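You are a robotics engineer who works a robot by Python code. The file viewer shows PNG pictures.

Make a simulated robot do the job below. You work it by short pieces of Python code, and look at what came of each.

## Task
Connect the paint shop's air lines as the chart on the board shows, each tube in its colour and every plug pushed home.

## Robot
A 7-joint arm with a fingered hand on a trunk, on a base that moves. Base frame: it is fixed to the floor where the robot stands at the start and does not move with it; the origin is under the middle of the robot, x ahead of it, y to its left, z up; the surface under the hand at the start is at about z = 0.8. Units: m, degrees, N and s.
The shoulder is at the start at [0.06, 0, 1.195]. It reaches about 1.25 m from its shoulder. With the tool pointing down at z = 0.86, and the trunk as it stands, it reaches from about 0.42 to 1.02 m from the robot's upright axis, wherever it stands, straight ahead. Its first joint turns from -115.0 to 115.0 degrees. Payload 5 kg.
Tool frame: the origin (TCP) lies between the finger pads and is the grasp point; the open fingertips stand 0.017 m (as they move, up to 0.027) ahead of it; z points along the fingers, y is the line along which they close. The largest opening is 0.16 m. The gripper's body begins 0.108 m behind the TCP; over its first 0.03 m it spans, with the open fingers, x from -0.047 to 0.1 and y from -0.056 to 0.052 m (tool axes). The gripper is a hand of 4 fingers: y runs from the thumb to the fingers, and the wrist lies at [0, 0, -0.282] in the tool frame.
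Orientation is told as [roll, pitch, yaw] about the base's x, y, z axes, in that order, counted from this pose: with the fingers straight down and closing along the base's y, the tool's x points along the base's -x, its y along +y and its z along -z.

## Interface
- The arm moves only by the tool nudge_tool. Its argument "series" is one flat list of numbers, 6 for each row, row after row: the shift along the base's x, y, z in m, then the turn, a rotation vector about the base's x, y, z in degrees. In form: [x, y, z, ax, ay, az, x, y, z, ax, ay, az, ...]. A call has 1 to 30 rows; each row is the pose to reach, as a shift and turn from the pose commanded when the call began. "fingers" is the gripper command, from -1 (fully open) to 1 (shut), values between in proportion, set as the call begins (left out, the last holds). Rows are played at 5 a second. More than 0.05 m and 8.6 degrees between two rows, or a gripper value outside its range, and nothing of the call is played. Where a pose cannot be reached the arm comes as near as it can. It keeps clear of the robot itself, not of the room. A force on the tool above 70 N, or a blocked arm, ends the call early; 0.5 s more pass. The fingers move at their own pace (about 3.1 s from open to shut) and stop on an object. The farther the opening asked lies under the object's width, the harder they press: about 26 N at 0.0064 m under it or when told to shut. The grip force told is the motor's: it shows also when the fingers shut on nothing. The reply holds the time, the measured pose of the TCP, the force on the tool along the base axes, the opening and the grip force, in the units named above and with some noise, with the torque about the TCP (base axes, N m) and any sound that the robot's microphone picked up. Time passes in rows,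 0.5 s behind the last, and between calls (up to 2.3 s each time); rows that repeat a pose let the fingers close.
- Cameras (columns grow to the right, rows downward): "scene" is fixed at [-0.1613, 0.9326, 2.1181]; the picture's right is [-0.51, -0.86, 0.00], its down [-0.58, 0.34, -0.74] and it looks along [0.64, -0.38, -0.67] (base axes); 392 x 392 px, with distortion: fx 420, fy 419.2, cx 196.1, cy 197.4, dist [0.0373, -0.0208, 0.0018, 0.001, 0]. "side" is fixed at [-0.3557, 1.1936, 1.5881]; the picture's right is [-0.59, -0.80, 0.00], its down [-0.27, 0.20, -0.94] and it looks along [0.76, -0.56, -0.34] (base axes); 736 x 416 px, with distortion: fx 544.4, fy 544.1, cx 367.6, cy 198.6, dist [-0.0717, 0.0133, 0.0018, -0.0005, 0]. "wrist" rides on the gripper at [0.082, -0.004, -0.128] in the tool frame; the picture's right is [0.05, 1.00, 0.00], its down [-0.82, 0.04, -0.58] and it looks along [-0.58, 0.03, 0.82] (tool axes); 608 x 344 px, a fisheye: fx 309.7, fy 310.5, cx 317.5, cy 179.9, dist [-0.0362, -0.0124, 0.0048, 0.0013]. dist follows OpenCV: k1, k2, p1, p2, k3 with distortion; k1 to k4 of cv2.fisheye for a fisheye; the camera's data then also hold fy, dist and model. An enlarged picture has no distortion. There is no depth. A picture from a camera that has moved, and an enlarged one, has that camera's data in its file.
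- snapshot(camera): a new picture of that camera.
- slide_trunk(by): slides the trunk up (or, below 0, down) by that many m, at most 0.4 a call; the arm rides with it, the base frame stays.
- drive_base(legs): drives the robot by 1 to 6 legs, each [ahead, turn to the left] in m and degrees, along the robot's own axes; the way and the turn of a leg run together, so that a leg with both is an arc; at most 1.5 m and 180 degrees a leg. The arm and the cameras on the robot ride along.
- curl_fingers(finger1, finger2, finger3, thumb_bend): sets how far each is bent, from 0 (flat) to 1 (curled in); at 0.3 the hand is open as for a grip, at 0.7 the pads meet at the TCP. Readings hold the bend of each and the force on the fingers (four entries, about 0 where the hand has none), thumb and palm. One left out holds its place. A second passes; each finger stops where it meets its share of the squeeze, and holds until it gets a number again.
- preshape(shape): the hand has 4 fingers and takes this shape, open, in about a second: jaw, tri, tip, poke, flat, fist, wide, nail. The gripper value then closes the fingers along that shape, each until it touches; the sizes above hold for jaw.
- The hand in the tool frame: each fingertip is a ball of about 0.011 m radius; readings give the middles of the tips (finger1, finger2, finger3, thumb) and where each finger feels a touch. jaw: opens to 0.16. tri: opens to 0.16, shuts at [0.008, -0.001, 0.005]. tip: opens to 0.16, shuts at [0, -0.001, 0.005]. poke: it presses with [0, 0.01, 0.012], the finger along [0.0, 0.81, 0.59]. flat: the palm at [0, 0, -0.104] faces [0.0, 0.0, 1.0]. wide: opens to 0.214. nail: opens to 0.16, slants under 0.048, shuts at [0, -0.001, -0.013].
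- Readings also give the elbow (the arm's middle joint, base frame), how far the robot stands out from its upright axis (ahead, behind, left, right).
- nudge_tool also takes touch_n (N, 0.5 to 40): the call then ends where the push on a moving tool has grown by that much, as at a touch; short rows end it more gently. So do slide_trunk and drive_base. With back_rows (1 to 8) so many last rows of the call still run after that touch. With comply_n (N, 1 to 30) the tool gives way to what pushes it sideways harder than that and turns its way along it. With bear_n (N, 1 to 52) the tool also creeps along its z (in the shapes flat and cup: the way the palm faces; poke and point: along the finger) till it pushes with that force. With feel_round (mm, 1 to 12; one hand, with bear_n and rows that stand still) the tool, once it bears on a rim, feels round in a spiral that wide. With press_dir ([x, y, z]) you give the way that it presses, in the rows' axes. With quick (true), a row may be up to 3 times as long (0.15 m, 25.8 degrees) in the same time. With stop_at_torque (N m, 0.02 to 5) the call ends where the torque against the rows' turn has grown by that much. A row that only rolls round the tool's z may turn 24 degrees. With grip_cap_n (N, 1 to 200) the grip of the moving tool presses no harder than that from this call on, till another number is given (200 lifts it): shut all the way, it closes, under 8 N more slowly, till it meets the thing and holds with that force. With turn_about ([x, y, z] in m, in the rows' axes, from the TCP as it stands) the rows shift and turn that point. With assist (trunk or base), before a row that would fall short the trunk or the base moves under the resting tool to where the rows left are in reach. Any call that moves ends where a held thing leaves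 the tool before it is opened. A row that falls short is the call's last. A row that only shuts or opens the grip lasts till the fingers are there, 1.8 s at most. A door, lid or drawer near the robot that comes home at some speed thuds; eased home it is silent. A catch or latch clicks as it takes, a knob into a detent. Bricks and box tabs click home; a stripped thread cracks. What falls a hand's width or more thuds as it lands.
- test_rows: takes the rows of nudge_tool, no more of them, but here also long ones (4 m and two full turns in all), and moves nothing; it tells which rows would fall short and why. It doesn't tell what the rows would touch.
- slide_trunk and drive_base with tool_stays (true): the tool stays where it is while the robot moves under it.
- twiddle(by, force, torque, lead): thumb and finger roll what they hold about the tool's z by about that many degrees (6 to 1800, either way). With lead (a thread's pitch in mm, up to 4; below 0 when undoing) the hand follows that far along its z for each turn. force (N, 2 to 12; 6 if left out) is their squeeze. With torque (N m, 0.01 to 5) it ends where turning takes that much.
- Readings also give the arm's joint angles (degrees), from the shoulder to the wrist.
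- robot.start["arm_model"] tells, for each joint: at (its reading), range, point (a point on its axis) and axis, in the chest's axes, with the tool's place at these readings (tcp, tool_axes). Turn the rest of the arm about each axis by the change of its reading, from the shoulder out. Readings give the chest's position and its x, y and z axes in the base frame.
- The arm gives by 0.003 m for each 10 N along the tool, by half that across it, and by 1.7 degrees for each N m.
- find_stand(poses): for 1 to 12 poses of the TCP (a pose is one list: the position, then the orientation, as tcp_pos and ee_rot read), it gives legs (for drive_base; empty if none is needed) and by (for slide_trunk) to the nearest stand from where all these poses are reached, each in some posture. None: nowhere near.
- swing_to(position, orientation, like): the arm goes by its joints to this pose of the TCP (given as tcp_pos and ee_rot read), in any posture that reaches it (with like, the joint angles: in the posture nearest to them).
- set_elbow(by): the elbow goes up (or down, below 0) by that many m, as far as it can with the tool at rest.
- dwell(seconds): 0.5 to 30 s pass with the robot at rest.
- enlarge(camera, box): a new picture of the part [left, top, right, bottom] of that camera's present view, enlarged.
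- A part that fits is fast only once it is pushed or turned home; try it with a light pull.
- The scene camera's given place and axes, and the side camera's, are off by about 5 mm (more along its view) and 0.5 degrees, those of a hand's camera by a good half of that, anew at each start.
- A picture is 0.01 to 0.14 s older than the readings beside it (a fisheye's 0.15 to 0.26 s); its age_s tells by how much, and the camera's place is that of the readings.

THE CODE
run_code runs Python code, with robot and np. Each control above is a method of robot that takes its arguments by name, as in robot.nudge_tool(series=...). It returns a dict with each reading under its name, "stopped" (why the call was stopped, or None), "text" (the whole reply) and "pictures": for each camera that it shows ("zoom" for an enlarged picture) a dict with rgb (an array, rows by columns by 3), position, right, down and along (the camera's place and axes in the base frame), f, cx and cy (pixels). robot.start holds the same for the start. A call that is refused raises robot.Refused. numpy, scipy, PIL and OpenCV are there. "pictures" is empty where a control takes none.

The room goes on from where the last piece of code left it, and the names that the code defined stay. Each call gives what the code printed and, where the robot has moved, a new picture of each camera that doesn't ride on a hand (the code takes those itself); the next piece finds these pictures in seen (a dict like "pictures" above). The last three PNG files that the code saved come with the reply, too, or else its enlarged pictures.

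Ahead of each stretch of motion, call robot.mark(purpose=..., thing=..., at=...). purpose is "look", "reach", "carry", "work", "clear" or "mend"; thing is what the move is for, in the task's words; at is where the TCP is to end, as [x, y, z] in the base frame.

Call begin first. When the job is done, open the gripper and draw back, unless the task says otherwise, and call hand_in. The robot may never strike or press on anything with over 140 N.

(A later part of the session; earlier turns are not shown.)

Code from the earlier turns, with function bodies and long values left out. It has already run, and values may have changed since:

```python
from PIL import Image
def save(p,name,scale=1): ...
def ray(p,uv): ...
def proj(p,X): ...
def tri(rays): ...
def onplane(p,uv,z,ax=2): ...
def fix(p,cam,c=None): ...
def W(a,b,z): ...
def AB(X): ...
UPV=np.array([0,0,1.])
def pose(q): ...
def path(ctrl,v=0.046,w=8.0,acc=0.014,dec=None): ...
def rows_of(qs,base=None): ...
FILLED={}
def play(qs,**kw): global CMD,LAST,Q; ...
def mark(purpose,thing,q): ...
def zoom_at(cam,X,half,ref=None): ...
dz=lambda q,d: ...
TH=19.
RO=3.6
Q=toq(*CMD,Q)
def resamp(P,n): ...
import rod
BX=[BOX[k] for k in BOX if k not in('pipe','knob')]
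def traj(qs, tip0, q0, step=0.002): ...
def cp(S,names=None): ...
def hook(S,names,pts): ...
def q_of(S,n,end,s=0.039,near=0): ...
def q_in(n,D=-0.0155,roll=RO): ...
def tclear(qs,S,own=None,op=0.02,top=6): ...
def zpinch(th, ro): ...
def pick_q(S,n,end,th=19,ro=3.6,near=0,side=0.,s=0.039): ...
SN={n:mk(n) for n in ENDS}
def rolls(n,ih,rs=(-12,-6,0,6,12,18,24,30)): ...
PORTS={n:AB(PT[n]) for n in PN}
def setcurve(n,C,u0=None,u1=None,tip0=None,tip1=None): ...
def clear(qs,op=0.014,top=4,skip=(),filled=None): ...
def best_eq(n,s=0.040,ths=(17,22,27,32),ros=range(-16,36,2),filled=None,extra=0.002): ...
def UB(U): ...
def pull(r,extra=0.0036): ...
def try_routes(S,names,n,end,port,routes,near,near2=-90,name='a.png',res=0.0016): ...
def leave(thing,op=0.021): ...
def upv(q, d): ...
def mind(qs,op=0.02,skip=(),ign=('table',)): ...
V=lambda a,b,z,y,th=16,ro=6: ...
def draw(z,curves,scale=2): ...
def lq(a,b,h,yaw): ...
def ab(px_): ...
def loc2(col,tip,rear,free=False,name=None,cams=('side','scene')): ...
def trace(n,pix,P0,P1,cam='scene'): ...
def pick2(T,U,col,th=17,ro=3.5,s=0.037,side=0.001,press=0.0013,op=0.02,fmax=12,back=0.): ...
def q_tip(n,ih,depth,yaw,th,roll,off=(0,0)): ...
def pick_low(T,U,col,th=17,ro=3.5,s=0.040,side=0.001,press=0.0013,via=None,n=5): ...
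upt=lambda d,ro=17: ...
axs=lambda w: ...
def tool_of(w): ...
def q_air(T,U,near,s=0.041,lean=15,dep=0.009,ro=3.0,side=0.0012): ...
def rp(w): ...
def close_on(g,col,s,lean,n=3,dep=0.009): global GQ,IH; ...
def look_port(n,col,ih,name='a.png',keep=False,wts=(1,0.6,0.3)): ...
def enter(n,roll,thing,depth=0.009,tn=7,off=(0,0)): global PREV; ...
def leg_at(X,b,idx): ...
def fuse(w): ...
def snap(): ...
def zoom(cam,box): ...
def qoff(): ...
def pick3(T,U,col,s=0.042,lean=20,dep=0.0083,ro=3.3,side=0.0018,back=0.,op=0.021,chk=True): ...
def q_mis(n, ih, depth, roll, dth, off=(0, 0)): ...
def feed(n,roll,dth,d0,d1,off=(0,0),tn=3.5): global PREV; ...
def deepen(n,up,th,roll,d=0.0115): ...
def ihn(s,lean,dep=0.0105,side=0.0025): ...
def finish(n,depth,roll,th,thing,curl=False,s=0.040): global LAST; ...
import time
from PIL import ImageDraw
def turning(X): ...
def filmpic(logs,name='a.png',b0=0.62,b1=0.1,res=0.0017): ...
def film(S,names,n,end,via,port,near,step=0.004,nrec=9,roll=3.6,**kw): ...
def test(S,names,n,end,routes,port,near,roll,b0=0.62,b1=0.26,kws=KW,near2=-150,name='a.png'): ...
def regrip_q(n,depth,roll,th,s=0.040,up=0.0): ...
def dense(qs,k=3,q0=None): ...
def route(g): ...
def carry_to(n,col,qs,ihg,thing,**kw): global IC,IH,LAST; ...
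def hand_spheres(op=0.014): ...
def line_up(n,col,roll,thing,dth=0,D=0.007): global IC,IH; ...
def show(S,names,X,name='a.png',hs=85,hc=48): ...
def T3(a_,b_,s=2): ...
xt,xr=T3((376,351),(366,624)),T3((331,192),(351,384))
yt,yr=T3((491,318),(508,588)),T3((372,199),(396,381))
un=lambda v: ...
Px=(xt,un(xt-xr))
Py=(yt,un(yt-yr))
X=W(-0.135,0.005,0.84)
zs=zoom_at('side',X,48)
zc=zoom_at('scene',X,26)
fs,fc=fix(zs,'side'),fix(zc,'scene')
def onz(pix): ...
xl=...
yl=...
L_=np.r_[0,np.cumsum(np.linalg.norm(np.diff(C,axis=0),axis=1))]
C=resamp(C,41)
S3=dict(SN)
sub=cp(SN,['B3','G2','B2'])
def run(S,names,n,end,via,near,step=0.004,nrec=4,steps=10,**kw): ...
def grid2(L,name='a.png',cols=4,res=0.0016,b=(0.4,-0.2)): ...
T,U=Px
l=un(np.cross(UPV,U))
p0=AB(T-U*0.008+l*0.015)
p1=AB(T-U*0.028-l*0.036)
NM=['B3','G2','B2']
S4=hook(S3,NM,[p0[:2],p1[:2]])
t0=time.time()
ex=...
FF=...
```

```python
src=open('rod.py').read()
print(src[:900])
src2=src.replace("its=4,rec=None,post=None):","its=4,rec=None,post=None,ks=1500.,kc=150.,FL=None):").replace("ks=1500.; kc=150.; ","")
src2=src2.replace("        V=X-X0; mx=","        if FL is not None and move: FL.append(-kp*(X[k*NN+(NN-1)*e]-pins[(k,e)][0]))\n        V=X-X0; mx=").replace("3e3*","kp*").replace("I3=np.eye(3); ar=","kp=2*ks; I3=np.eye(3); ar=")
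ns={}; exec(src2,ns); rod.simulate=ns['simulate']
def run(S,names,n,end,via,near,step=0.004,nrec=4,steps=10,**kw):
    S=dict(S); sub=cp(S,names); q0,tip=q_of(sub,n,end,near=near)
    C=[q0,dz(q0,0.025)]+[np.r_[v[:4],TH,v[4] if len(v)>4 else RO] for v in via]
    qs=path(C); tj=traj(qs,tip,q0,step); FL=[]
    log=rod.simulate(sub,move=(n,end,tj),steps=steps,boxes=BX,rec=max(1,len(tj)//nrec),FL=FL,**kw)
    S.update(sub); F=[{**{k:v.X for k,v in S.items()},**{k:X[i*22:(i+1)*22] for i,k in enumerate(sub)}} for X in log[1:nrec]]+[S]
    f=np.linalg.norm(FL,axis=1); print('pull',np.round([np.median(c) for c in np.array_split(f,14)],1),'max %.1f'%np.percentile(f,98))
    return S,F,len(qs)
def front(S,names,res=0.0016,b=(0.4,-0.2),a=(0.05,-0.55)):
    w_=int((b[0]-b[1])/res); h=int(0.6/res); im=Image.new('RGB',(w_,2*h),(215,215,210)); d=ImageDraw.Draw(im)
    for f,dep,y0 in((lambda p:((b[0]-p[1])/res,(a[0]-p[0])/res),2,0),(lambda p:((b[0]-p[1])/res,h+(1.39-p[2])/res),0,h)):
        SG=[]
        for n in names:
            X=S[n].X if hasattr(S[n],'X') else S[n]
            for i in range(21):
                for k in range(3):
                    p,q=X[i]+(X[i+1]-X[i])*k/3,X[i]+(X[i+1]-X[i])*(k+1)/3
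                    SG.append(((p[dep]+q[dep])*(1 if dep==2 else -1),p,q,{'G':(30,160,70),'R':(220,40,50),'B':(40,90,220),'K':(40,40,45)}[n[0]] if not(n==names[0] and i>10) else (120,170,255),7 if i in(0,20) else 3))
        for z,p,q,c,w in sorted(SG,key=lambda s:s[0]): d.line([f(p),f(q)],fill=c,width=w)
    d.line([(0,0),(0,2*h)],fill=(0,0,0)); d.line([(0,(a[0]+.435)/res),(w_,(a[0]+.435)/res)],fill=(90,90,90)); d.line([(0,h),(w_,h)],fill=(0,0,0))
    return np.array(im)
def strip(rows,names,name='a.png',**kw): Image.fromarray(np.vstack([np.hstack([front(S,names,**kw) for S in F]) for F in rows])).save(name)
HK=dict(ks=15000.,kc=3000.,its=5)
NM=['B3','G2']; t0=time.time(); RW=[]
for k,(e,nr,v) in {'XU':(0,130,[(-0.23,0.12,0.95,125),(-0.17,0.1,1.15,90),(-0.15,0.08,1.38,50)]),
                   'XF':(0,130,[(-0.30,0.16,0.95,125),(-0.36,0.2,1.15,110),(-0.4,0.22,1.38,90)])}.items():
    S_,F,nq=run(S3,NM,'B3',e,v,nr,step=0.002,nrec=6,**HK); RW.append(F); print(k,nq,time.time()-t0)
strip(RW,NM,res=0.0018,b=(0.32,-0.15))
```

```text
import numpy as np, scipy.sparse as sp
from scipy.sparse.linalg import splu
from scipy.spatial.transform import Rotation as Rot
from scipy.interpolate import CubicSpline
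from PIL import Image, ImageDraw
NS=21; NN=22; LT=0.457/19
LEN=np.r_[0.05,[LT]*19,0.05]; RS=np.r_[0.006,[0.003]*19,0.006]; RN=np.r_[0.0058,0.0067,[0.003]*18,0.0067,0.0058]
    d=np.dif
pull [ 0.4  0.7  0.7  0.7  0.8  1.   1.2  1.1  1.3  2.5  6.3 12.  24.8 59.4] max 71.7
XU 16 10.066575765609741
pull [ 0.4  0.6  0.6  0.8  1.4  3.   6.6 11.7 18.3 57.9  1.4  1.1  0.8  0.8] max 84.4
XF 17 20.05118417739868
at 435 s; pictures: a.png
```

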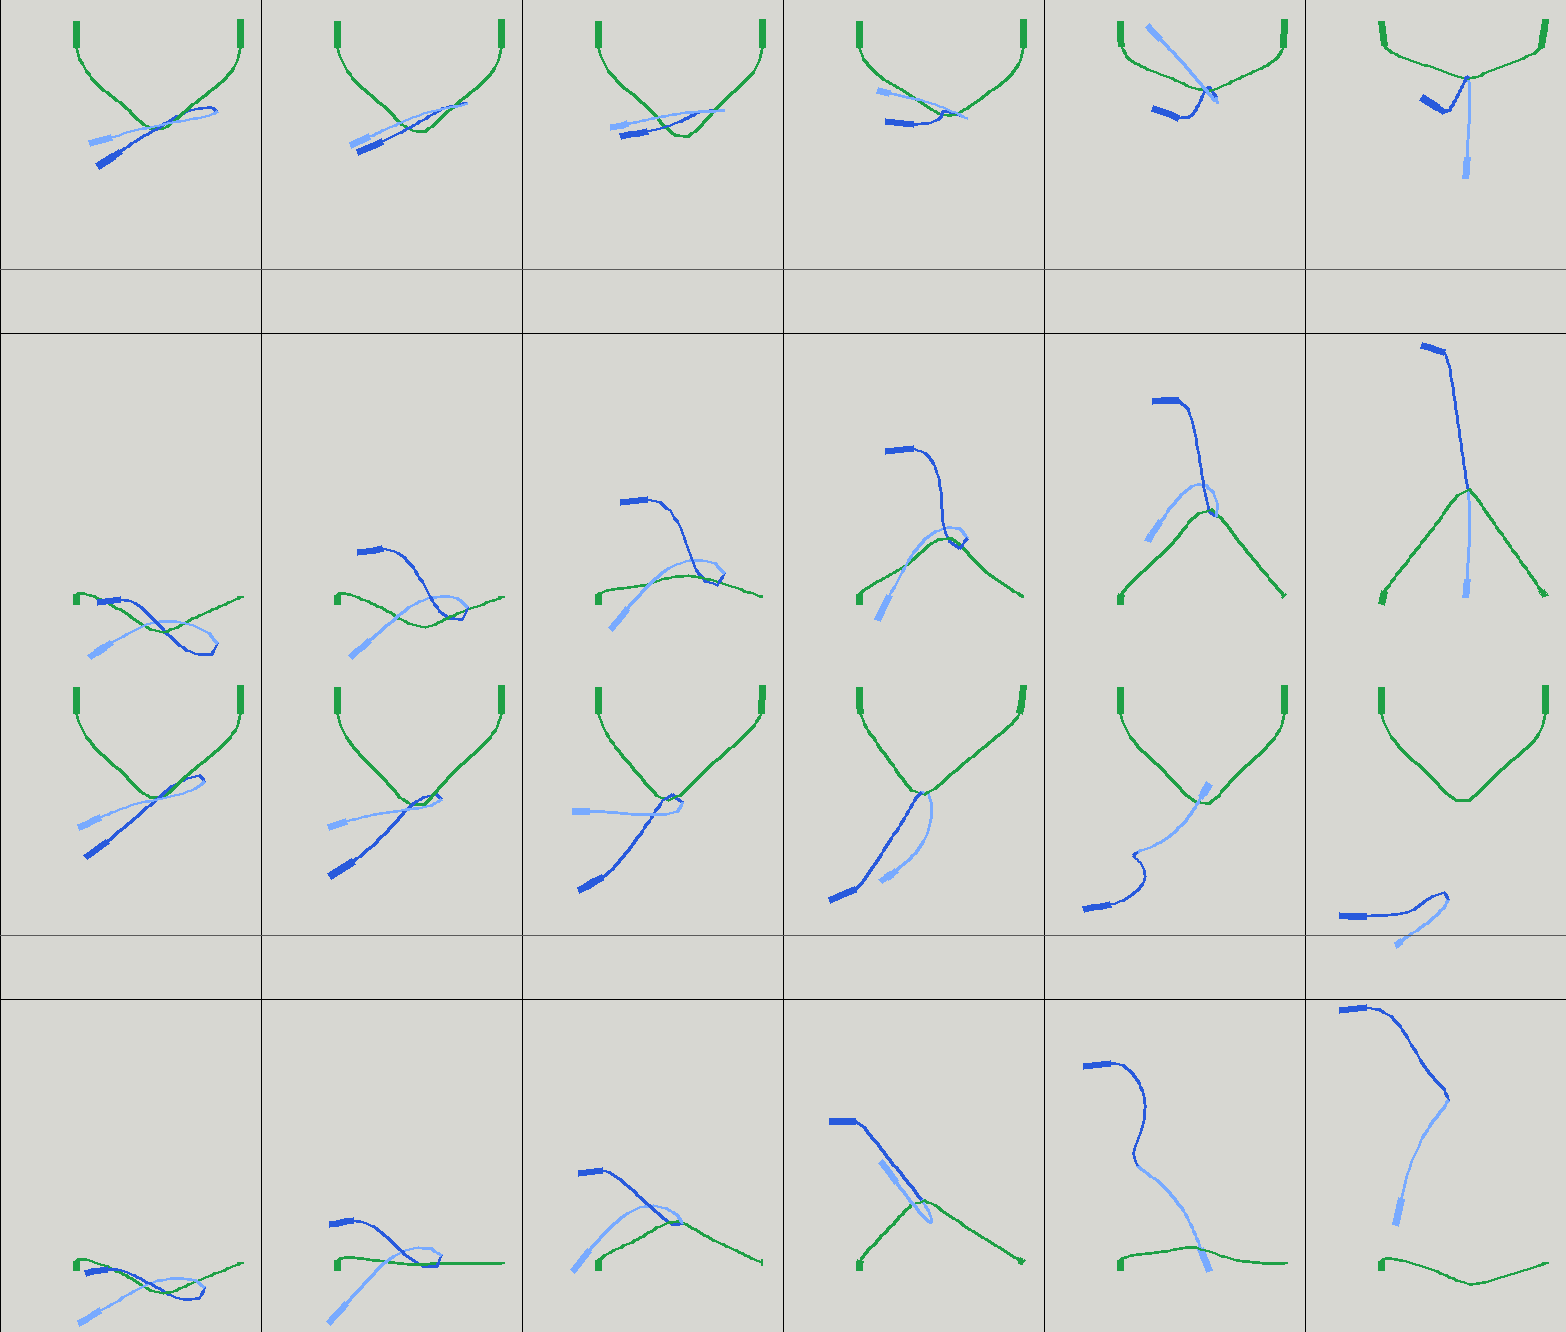

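```python
X=S3['B3'].X; T=W(*X[0]); U=un(W(*X[0])-W(*X[1])); l=un(np.cross(UPV,U))
p0=AB(T-U*0.008+l*0.017); p1=AB(T-U*0.022-l*0.045)
S4=hook(S3,['B3','G2','B2'],[p0[:2],p1[:2]]); print(S3['B3'].X[[0,-1]],S4['B3'].X[[0,-1]])
NM=['B3','G2','R1']; t0=time.time(); RW=[]
for k,(e,nr,v) in {'Y3':(1,-200,[(-0.29,0.03,0.9,-170),(-0.27,-0.12,1.03,-130),(-0.22,-0.28,1.12,-100),(-0.22,-0.36,1.25,-90)]),
                   'Y4':(1,-200,[(-0.31,0.03,0.85,-170),(-0.32,-0.15,0.87,-120),(-0.28,-0.35,0.92,-95),(-0.28,-0.5,1.0,-90)])}.items():
    S_,F,nq=run(S4,NM,'B3',e,v,nr,step=0.002,nrec=6,**HK); RW.append([S4]+F); print(k,nq,time.time()-t0)
strip(RW,NM,res=0.0024,b=(0.22,-0.4))
```

```text
[[-0.2631  0.1369  0.8058]
 [-0.2791  0.1128  0.8057]] [[-0.2252  0.1598  0.8057]
 [-0.2472  0.1425  0.8051]]
pull [0.5 0.4 0.4 0.5 0.6 0.8 0.9 1.  1.7 2.4 2.1 1.4 1.9 9.9] max 36.7
Y3 22 13.328458786010742
pull [0.6 0.5 0.5 0.6 0.4 0.4 0.7 2.2 6.6 8.6 2.9 0.6 0.6 0.9] max 21.9
Y4 24 27.2122642993927
at 435 s; pictures: a.png
```

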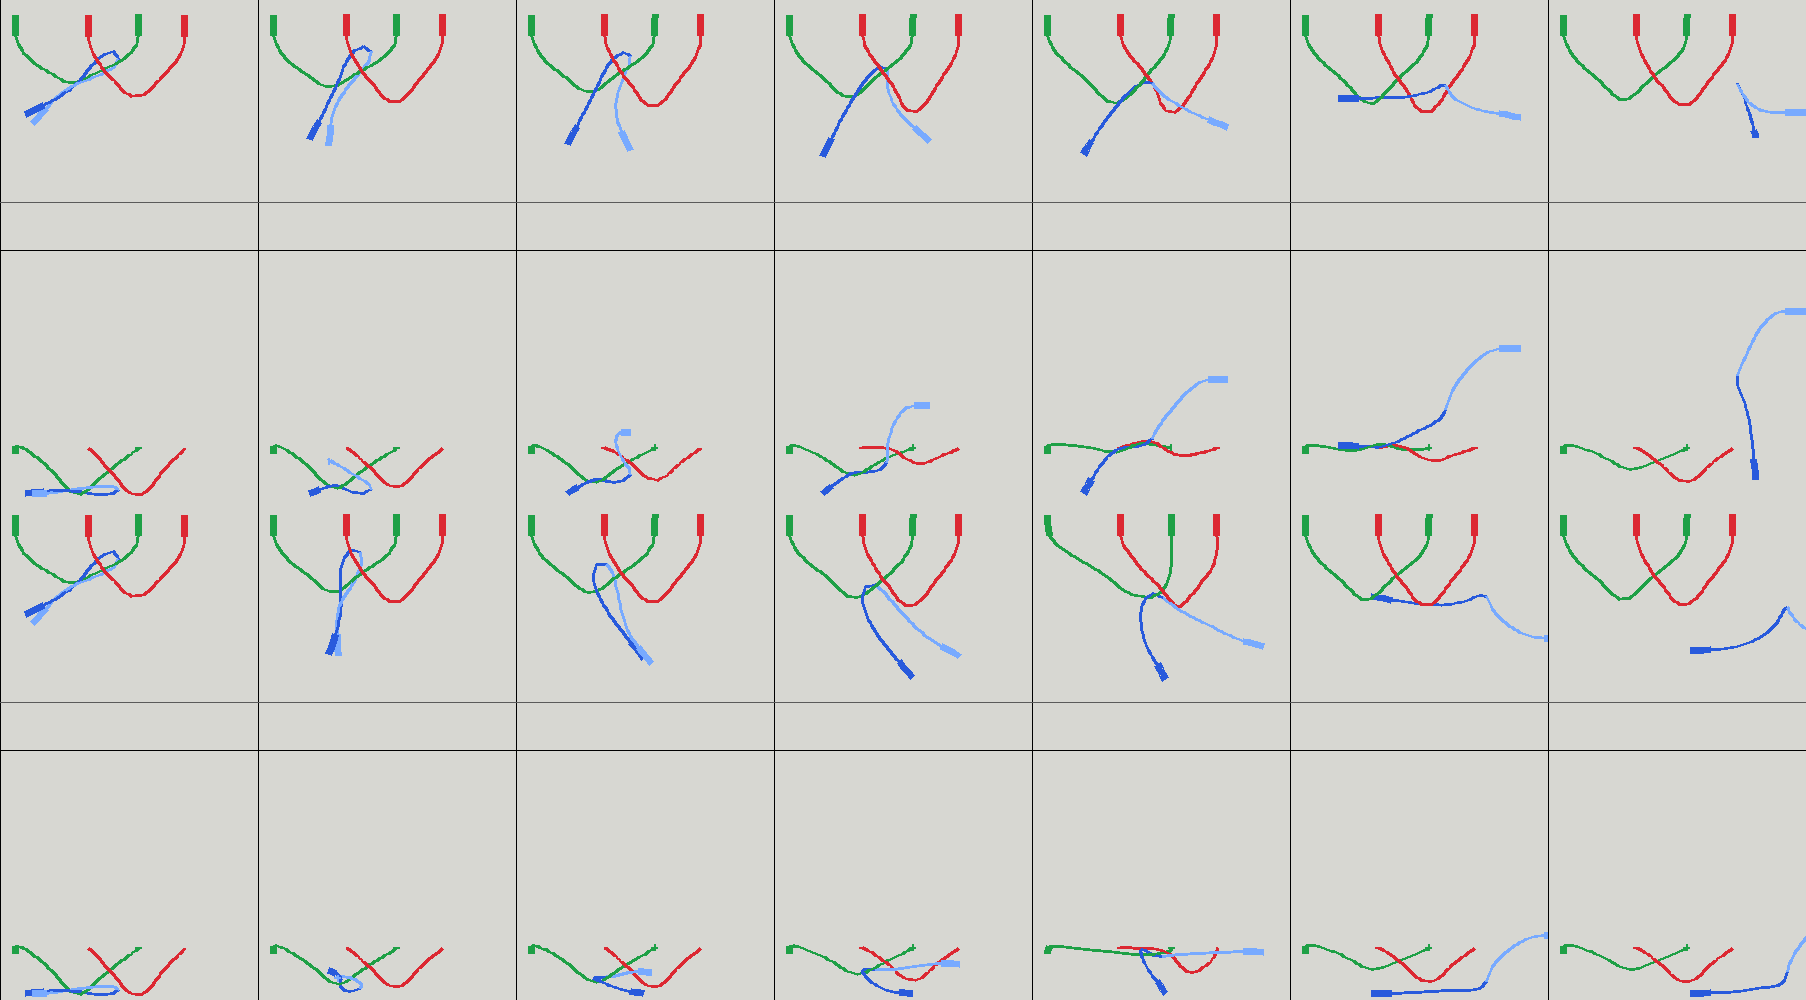

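```python
NM=['B3','G2','R1']; t0=time.time(); RW=[]
for k,(e,nr,v) in {'XC':(0,-230,[(-0.24,0.11,0.93,-200),(-0.2,0.08,1.08,-110),(-0.17,0.08,1.25,-30),(-0.17,0.1,1.42,10)]),
                   'XD':(0,-230,[(-0.25,0.08,0.90,-190),(-0.2,0.02,1.0,-80),(-0.12,0.08,1.12,10),(-0.12,0.2,1.25,60),(-0.15,0.3,1.35,60)])}.items():
    S_,F,nq=run(S3,NM,'B3',e,v,nr,step=0.002,nrec=7,**HK); RW.append(F); print(k,nq,time.time()-t0)
strip(RW,NM,res=0.0021,b=(0.33,-0.2))
```

```text
pull [ 0.4  0.7  0.7  0.8  1.4  1.7  1.6  2.5  4.6 10.  19.4 20.6  7.9  1.6] max 33.1
XC 34 11.787402391433716
pull [ 0.4  0.8  0.7  0.6  0.8  1.   1.3  1.6  2.6  6.  16.8 27.2 38.5  4.6] max 49.1
XD 42 25.3862042427063
at 435 s; pictures: a.png
```

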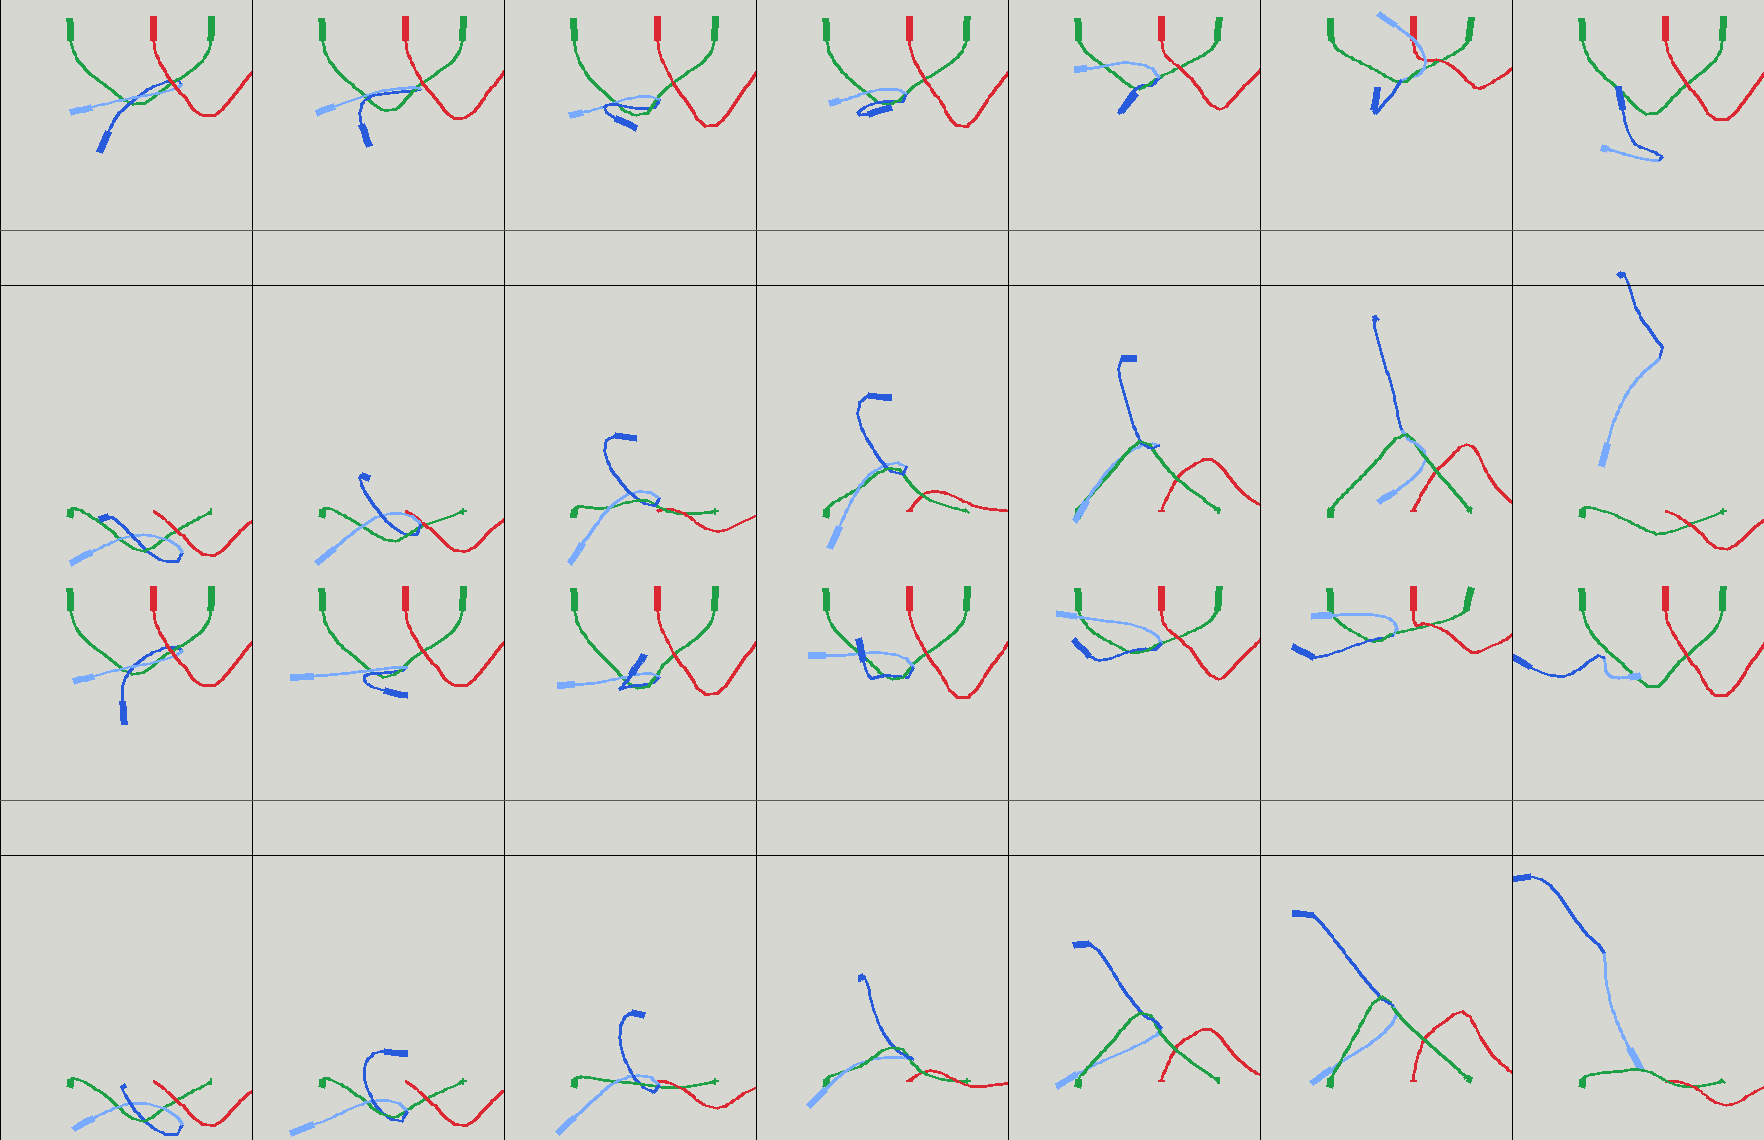

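```python
X=W(-0.32,0.005,0.81); zs=zoom_at('side',X,48); zc=zoom_at('scene',X,26); save(zs,'b.png'); save(zc,'c.png',2)
print(np.round(SN['B2'].X[[0,1,2,3,4,5,-6,-5,-4,-3,-2,-1]],4))
best_eq('FO'); rolls('FO',ihn(0.041,10),(6,12,18,24,30))
```

```text
[[-0.3618 -0.0053  0.8069]
 [-0.3199  0.0218  0.807 ]
 [-0.2994  0.0343  0.8044]
 [-0.279   0.0472  0.8031]
 [-0.259   0.0607  0.8028]
 [-0.2395  0.075   0.8029]
 [-0.2242  0.0431  0.803 ]
 [-0.2465  0.0338  0.8028]
 [-0.2687  0.0246  0.8028]
 [-0.2906  0.0144  0.804 ]
 [-0.3114  0.0026  0.8072]
 [-0.3557 -0.0205  0.8056]]
FO th 17 best roll 34 f2tip-plugFI 12@0, f2-plugFI 14@0, f3-blkOF 16@0 | ok [18, 20, 22, 24, 26, 28, 30, 32, 34]
FO th 22 best roll 34 f2tip-plugFI 12@0, f2-plugFI 13@0, f3-blkOF 16@0 | ok [18, 20, 22, 24, 26, 28, 30, 32, 34]
FO th 27 best roll 34 f2tip-plugFI 12@0, f2-plugFI 13@0, f3-blkOF 18@0 | ok [20, 22, 24, 26, 28, 30, 32, 34]
FO th 32 best roll 34 f2tip-plugFI 12@0, f2-plugFI 13@0, f2tip-tubeFI 18@0 | ok [20, 22, 24, 26, 28, 30, 32, 34]
FO 6 f2-plugFI 4@0, f2tip-plugFI 5@0, f2-tubeFI 10@0, f2tip-tubeFI 11@0
FO 12 f2-plugFI 8@0, f2tip-plugFI 9@0, f2-tubeFI 14@0, f3-blkOF 14@0
FO 18 f2-plugFI 12@0, f2tip-plugFI 13@0, f3-blkOF 15@0, f2-tubeFI 18@0
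FO 24 f3-blkOF 13@0, f2-plugFI 17@0, f2tip-plugFI 17@0, f2-tubeFI 22@0
FO 30 f3-blkOF 15@0, f2tip-plugFI 21@0, f2-plugFI 21@0, thtip-blkOF 23@0
at 435 s; pictures: b.png, c.png
```

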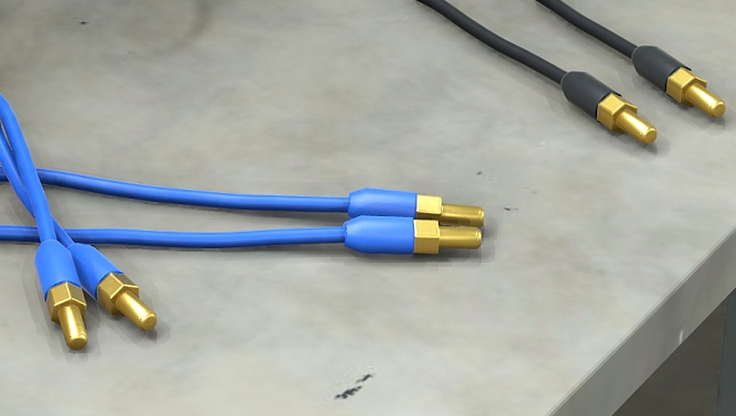

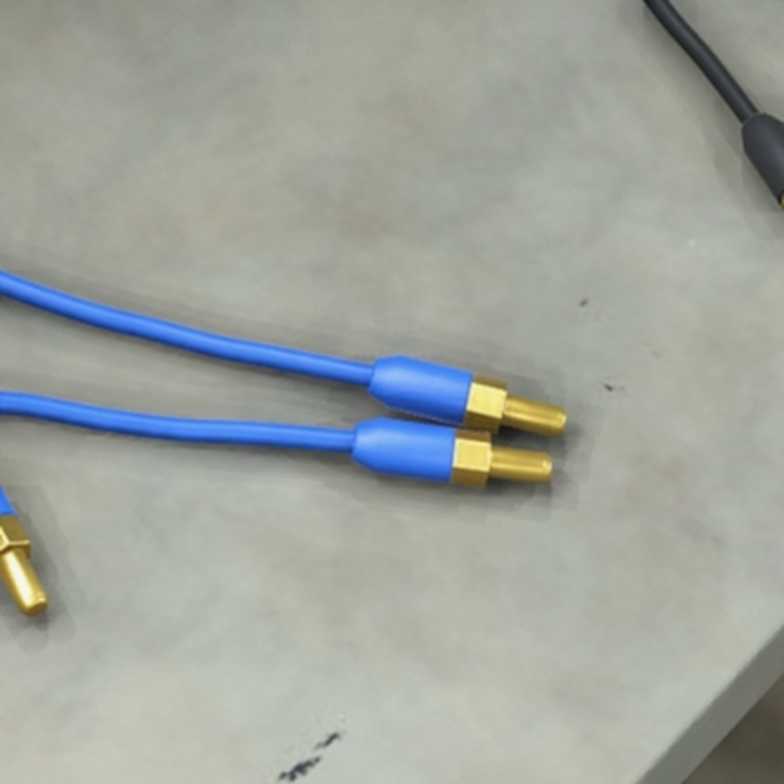

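```python
fs,fc=fix(zs,'side'),fix(zc,'scene')
L0=np.array([AB(onplane(fc,(u/2,v/2),z)) for u,v,z in[(552,467,.8068),(354,439,.8068),(280,436,.8052),(200,430,.8035),(120,419,.803),(40,406,.803),(0,402,.803)]])
L1=np.array([AB(onplane(fc,(u/2,v/2),z)) for u,v,z in[(566,421,.806),(372,374,.8068),(280,359,.8045),(200,344,.803),(120,323,.803),(40,296,.803),(0,281,.803)]])
print(L0); print(L1)
def along(X,s):
    d=np.r_[0,np.cumsum(np.linalg.norm(np.diff(X,axis=0),axis=1))]; f=lambda s:np.array([np.interp(s,d,X[:,j]) for j in range(3)]); return f(s),un(f(s-0.005)-f(s+0.005))
def q_leg(X,s,lat,near,th,ro,h):
    p,u=along(X,s); y=np.degrees(np.arctan2(u[1],u[0])); y+=360*np.round((near-y)/360); yr=np.radians(y)
    return np.array([p[0]-lat*np.sin(yr),p[1]+lat*np.cos(yr),zpinch(th,ro)+h,y,th,ro])
Sx={k:SN[k] for k in('B2','B3','G2','K2','R1')}
for s in(0.105,0.115,0.125):
    for ro,h in((4,0.0008),(5,0.0005),(4,0.0015)):
        g0=q_leg(SN['B2'].X,s,-0.005,-150,6,ro,h); print(s,ro,h,g0,tclear(g0,Sx,None,0.021,5),'|',clear(g0,0.021,3))
```

```text
[[-0.3622 -0.0062  0.8068]
 [-0.3205  0.0217  0.8068]
 [-0.3056  0.0329  0.8052]
 [-0.289   0.0445  0.8035]
 [-0.2718  0.0556  0.803 ]
 [-0.2543  0.0666  0.803 ]
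 [-0.2461  0.0728  0.803 ]]
[[-0.3561 -0.0213  0.806 ]
 [-0.3114  0.0016  0.8068]
 [-0.2905  0.0126  0.8045]
 [-0.2719  0.022   0.803 ]
 [-0.2526  0.031   0.803 ]
 [-0.232   0.0386  0.803 ]
 [-0.2213  0.0419  0.803 ]]
0.105 4 0.0008 [  -0.2762    0.0551    0.8139 -145.983     6.        4.    ] f2tip-B2[18] 1, f2-B2[17] 9, th-B3[21] 11, thtip-B3[21] 12 | thtip-table 1@0, f2tip-table 4@0, th-table 5@0
0.105 5 0.0005 [  -0.2762    0.0551    0.8139 -145.983     6.        5.    ] f2tip-B2[18] 2, f2-B2[17] 10, th-B3[21] 10, thtip-B3[21] 11 | thtip-table 1@0, f2tip-table 4@0, th-table 4@0
0.105 4 0.0015 [  -0.2762    0.0551    0.8146 -145.983     6.        4.    ] f2tip-B2[18] 2, f2-B2[17] 10, th-B3[21] 11 | thtip-table 2@0, f2tip-table 5@0, th-table 6@0
0.115 4 0.0008 [  -0.2679    0.0607    0.8139 -145.983     6.        4.    ] f2tip-B2[17] 2, th-B3[21] 2, thtip-B3[21] 3, f2-B2[17] 8 | thtip-table 1@0, f2tip-table 4@0, th-table 5@0
0.115 5 0.0005 [  -0.2679    0.0607    0.8139 -145.983     6.        5.    ] th-B3[21] 2, f2tip-B2[17] 2, thtip-B3[21] 3, f2-B2[17] 9 | thtip-table 1@0, f2tip-table 4@0, th-table 4@0
0.115 4 0.0015 [  -0.2679    0.0607    0.8146 -145.983     6.        4.    ] th-B3[21] 2, f2tip-B2[17] 2, thtip-B3[21] 3, f2-B2[17] 9 | thtip-table 2@0, f2tip-table 5@0, th-table 6@0
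0.125 4 0.0008 [  -0.2598    0.0663    0.8139 -144.2309    6.        4.    ] th-B3[21] -5, thtip-B3[21] -4, f2tip-B2[17] 3, f1-B3[15] 7, f2-B2[16] 7 | thtip-table 1@0, f2tip-table 4@0, th-table 5@0
0.125 5 0.0005 [  -0.2598    0.0663    0.8139 -144.2309    6.        5.    ] th-B3[21] -5, thtip-B3[21] -4, f2tip-B2[17] 3, f1-B3[15] 7, f2-B2[16] 8 | thtip-table 1@0, f2tip-table 4@0, th-table 4@0
0.125 4 0.0015 [  -0.2598    0.0663    0.8146 -144.2309    6.        4.    ] th-B3[21] -4, thtip-B3[21] -3, f2tip-B2[17] 3, f1-B3[15] 7, f2-B2[16] 8 | thtip-table 2@0, f2tip-table 5@0, th-table 6@0
at 435 s; pictures: none, as the robot has not moved
```

```python
g0=q_leg(SN['B2'].X,0.106,-0.008,-150,5,2.2,0.0006); g1=q_leg(SN['B2'].X,0.066,-0.052,-150,5,2.2,0.0006); g1[3]=-150
stroke=path([g0,g0+(g1-g0)*0.3+[-0.002,-0.001,0,0,0,0],g1],v=0.010,acc=0.006,dec=0.005)
print(g0,g1,tclear([g0]+dense(stroke,q0=g0),{k:SN[k] for k in('B3','G2','K2','R1')},None,0.021,5),'|',clear(stroke,0.021,4))
fp=lambda q:AB(pose(q)[0]+pose(q)[1]@np.array([0,0.023,-0.012]))[:2]
S5=hook(S3,['B2','B3','G2'],[fp(g0),fp(g1)]); print(S5['B2'].X[[0,1,-2,-1]])
g=pick_q(S5,'B2',1,20,3.3,near=-150); print(g,tclear(g,S5,('B2',1)))
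def run2(S,names,n,end,via,port,near,roll,step=0.003,nrec=5,**kw):
    v=list(via)+[(*q_in(port,D,roll)[:4],roll) for D in(0.07,0.02,-0.0155,-0.0155)]
    S_,F,nq=run(S,names,n,end,v,near,step=step,nrec=nrec,steps=20,**kw); X=S_[n].X[::(1 if end==1 else -1)]; g=pick_q(S_,n,1-end,17,3.5,near=-170)
    print(nq,'turn',round(turning(X[::-1])),'tip',X[0],'rear z %.3f'%X[1,2],'yaw %.0f'%g[3],'|',clear(g,0.02,2,filled={**FILLED,port:'x'}),'|',tclear(g,S_,(n,1-end),top=3)); return S_,F
NM=['B2','B3','G2']; RW=[]
for v in([(-0.37,-0.05,0.86,-140),(-0.42,-0.12,0.95,-110),(-0.38,-0.12,1.15,-50),(-0.33,-0.08,1.30,0),(-0.22,0.03,1.14,10,12)],
         [(-0.36,-0.05,0.87,-140),(-0.38,-0.14,0.98,-100),(-0.3,-0.14,1.08,-40),(-0.2,0.0,1.08,10,12)]):
    S_,F=run2(S5,NM,'B2',1,v,'FO',-150,22,nrec=7); RW.append(F)
strip(RW,NM+['K2','R1'],res=0.0022,b=(0.27,-0.28))
```

```text
[  -0.2771    0.0582    0.8129 -145.983     5.        2.2   ] [  -0.3333    0.0745    0.8129 -150.        5.        2.2   ] th-B3[21] 9, thtip-B3[21] 10 | thtip-table 1@6, f2tip-table 2@6, f1-table 4@6, th-table 6@6
[[-0.3929  0.0507  0.8057]
 [-0.3438  0.0599  0.8051]
 [-0.3127  0.0019  0.8052]
 [-0.3579 -0.0195  0.8057]]
[  -0.3227   -0.0028    0.814  -154.7185   20.        3.3   ] th-B2[1] 5, thtip-B2[1] 7
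pull [0.4 0.5 0.5 0.6 0.7 0.8 0.8 0.8 0.7 0.6 0.6 0.7 0.7 1.9] max 2.0
32 turn 46 tip [-0.2914 -0.0604  0.8049] rear z 0.816 yaw -134 | thtip-table 1@0, f1-table 2@0 | f1-R1[12] -5
pull [0.4 0.6 0.5 0.6 0.6 0.6 0.6 0.6 0.6 0.6 0.6 0.7 0.9 2.4] max 2.4
28 turn 9 tip [-0.4373  0.056   0.7824] rear z 0.806 yaw -171 | thtip-table 1@0, f1-table 2@0 | cam-B2[6] 11
at 435 s; pictures: a.png
```

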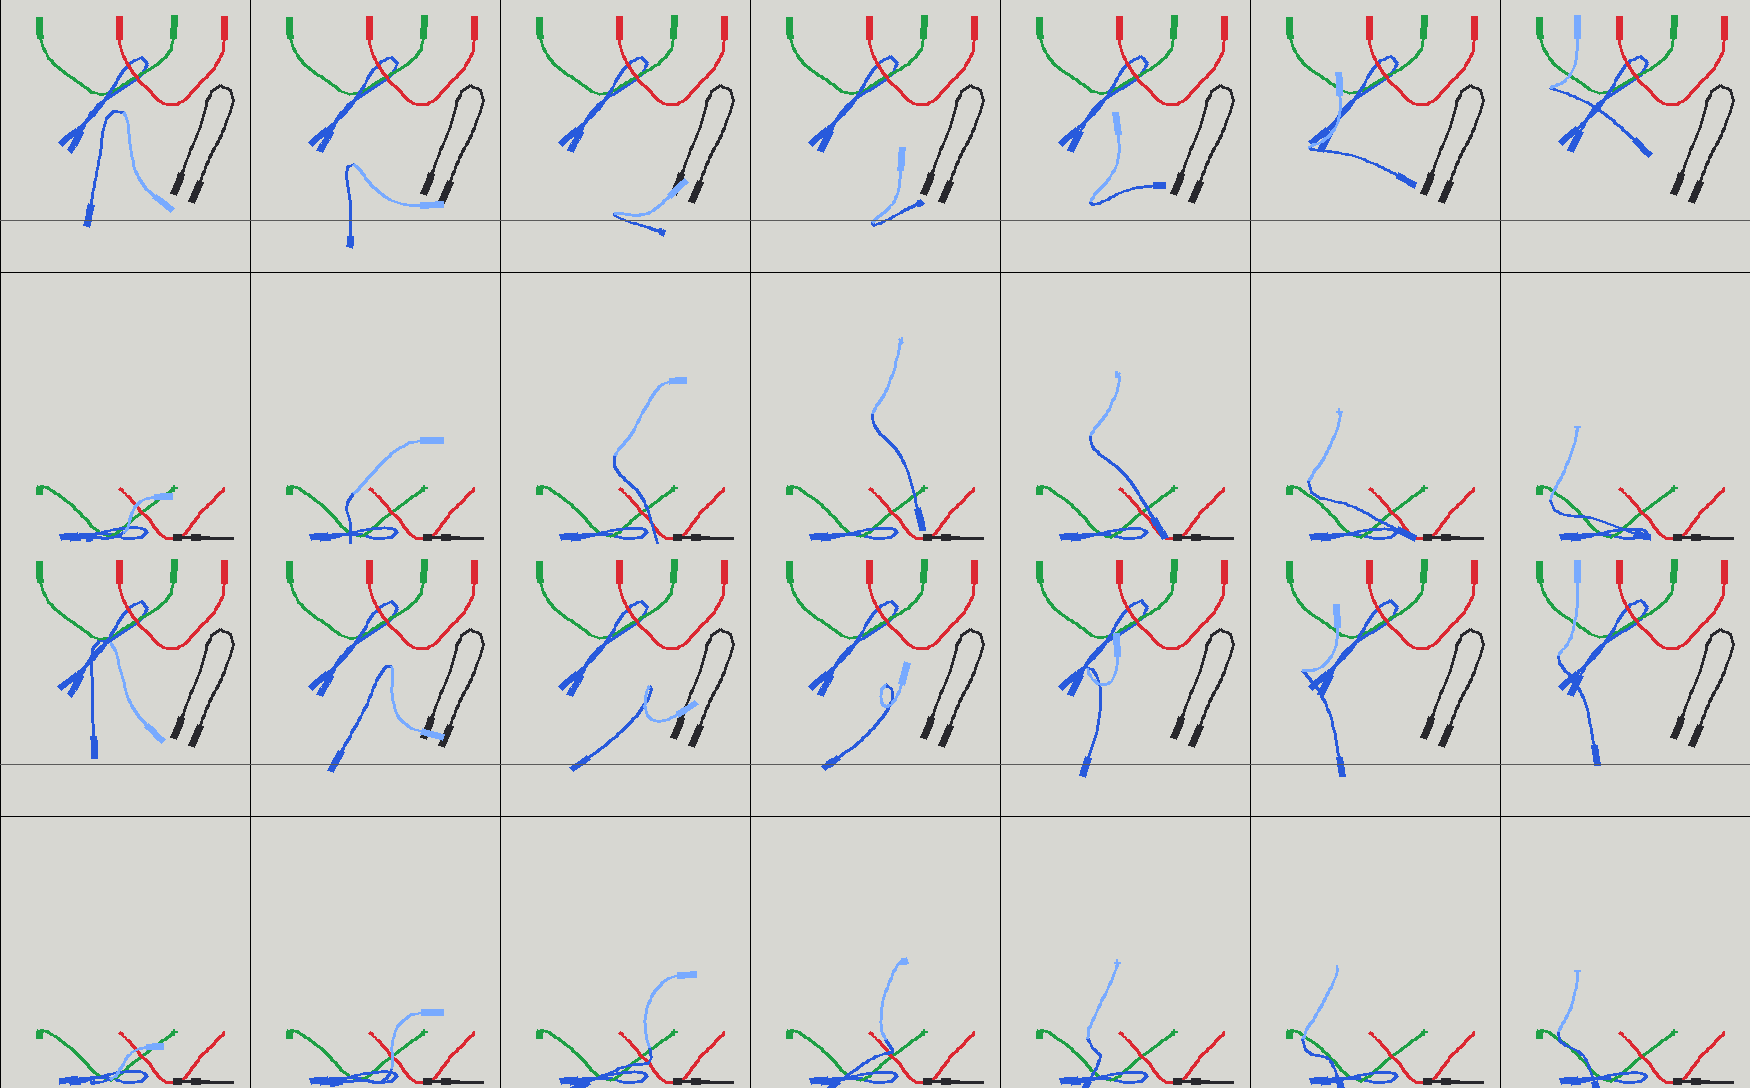

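```python
RW=[]
for v in([(-0.33,-0.06,0.86,-135),(-0.32,-0.16,0.96,-100),(-0.32,-0.12,1.15,-50),(-0.33,-0.02,1.27,-5),(-0.22,0.06,1.13,5,12)],
         [(-0.33,-0.06,0.86,-135),(-0.31,-0.17,0.95,-100),(-0.27,-0.13,1.08,-45),(-0.2,0.02,1.09,0,12)],
         [(-0.33,-0.06,0.86,-135),(-0.31,-0.17,0.96,-100),(-0.3,-0.15,1.18,-45),(-0.23,0.0,1.17,0,12)]):
    S_,F=run2(S5,NM,'B2',1,v,'FO',-150,22,nrec=7); RW.append(F)
strip(RW,NM+['K2','R1'],res=0.0026,b=(0.27,-0.28))
```

```text
pull [0.4 0.6 0.5 0.6 0.6 0.6 0.8 0.8 0.8 0.7 0.7 0.7 1.  2.7] max 2.7
30 turn 21 tip [-0.4355 -0.0379  0.7857] rear z 0.807 yaw -159 | thtip-table 1@0, f1-table 2@0 | f1-K2[1] -8, f3-K2[21] 9, cam-B2[6] 9
pull [0.4 0.6 0.6 0.5 0.6 0.6 0.5 0.5 0.5 0.6 0.6 0.7 1.  2.5] max 2.5
27 turn 11 tip [-0.4372  0.0415  0.7824] rear z 0.806 yaw -169 | thtip-table 1@0, f1-table 2@0 | cam-B2[6] 10
pull [0.4 0.6 0.5 0.6 0.6 0.6 0.7 0.7 0.7 0.7 0.7 0.7 1.  2.7] max 2.7
28 turn 19 tip [-0.4359 -0.0265  0.7848] rear z 0.806 yaw -161 | thtip-table 1@0, f1-table 2@0 | f1-K2[1] -7, cam-B2[6] 9
at 435 s; pictures: a.png
```

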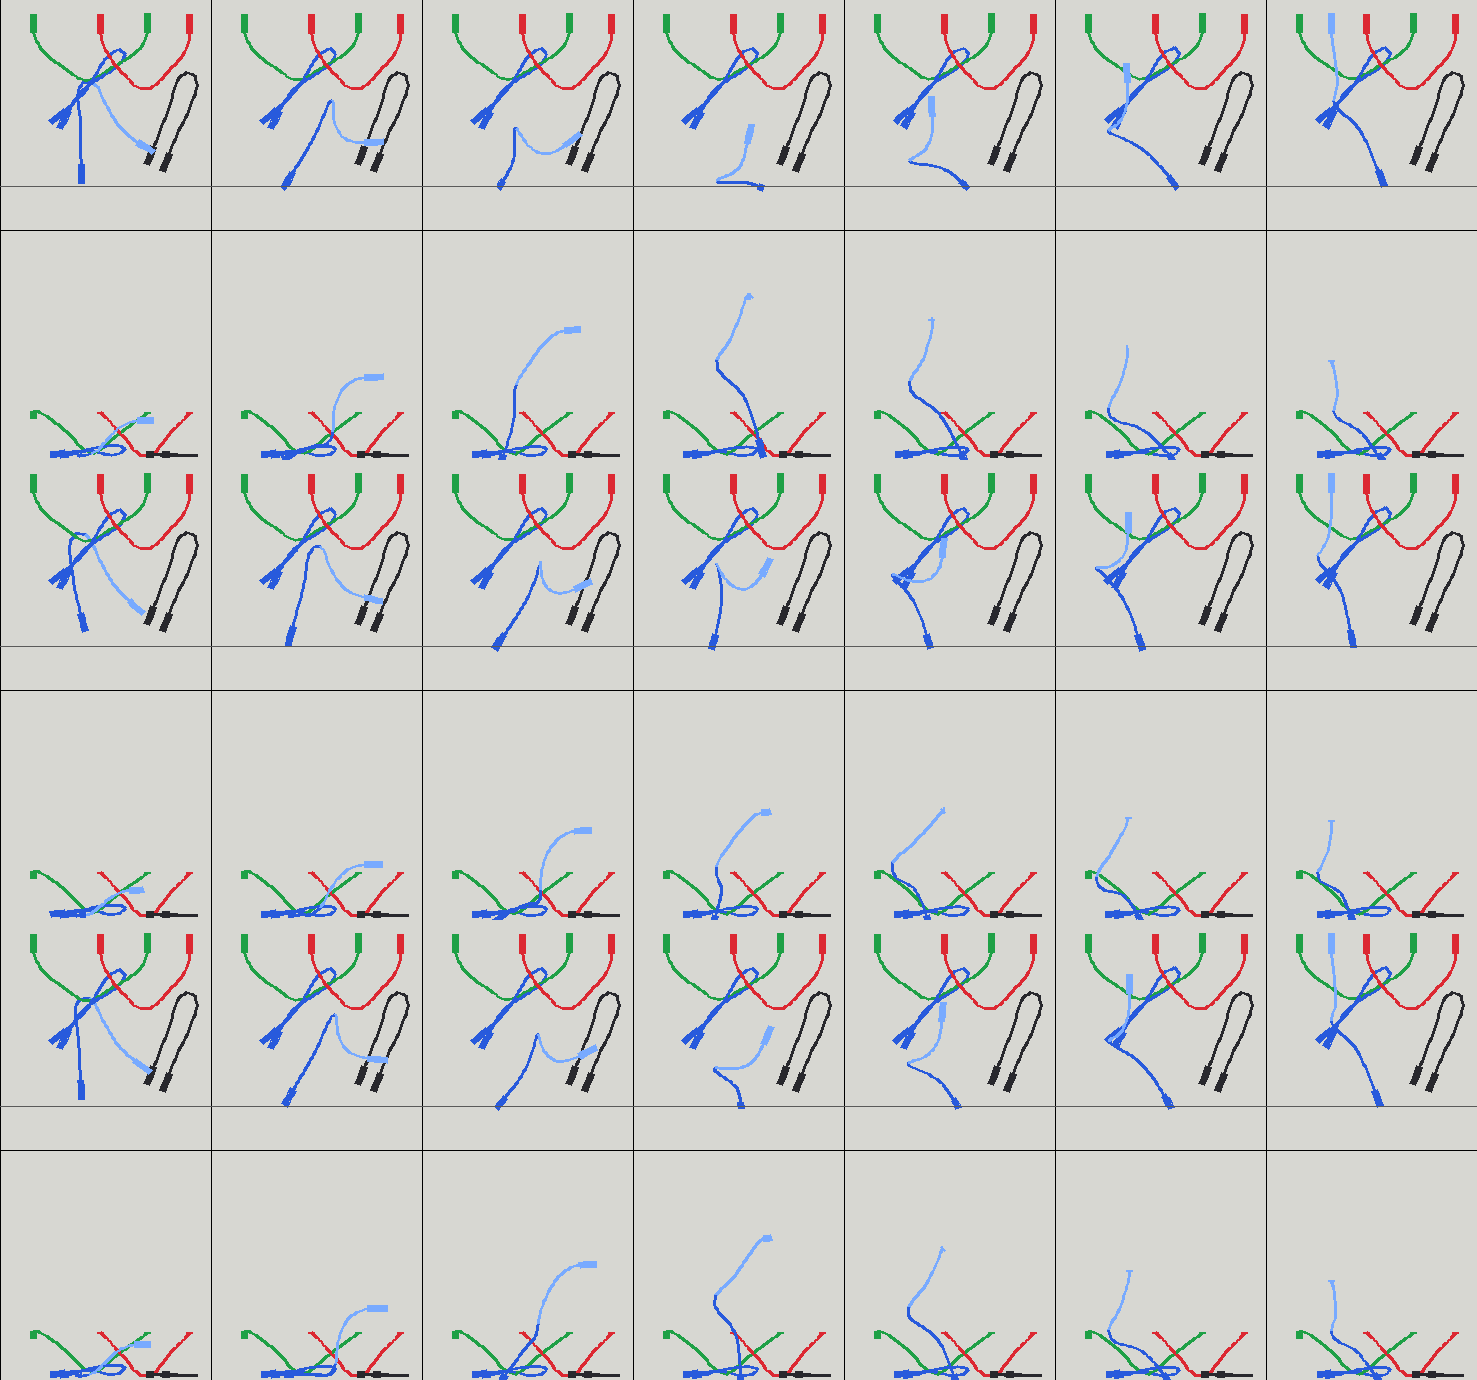

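```python
qs=path([Q,upv(Q,0.025),Q+[-0.07,-0.005,0.05,-12,-2,-6],V(-0.22,0.09,1.03,-85,8,5),dz(g0,0.09)+[0.005,0,0,6,0,0],dz(g0,0.02)],v=0.0485,w=8.4,acc=0.012,dec=0.007)
print(len(qs),clear(dense(qs),0.021,5,('FI',))); print(tclear(dense(qs),{k:SN[k] for k in('B3','G2','R1','R2','B1')},None,0.021,5)); t=robot.test_rows(series=rows_of(qs))['text']; print(t[:60])
if mind(dense(qs),0.021,('FI',))>0.003 and t.startswith('every'):
    leave('blue plug in the oil filter inlet',0.021)
    mark('reach','second blue tube',g0); r=play(qs)
    w=snap(); z=zoom_at('wrist',W(*g0[:3]),100,w); fz=fix(z,'wrist'); im=Image.fromarray(z['rgb']); d=ImageDraw.Draw(im)
    for Lx in(L0,L1): d.line([tuple(proj(fz,W(*x))) for x in Lx],fill=(255,0,255))
    im.save('a.png'); print(qoff())
```

```text
24 th-portFO 15@0, thtip-portFO 15@0, thtip-table 21@71, f2tip-table 22@71, thtip-blkOF 23@0
f1-B1[3] -2, f2tip-B1[1] 4, thtip-B1[1] 5
every row is in reach
fingertips at the last pose, as now be
t 436.5 stop: None | q [-0.0228  0.1448  1.0522] [-0.2 14.9 23.8] | F(a,b,z) [-0.5  0.4  0.1] | op 0.0213 grip 0.1 | J [6.4, 50.3, 43.3, 85.2, -16.9, 36.2, -71.2]
    mean force: [0.86, -0.19, -0.02]
    joints allow a turn about the tool's z of: [290.0, -130.0]
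[0.1, 0.1, 0.0, 0.0, 0.0, 0.1]
t 441.7 stop: None | q [-0.2772  0.0582  0.8323] [-145.8    5.1    2.3] | F(a,b,z) [-1.9 -0.4 -0.5] | op 0.0213 grip 0.1 | J [-33.3, 46.4, -9.6, 113.0, 6.5, 24.9, 60.2]
    joints allow a turn about the tool's z of: [160.0, -290.0]
[ 0.0002 -0.0004  0.      0.      0.      0.    ]
at 442 s; pictures: scene, side, a.png
```

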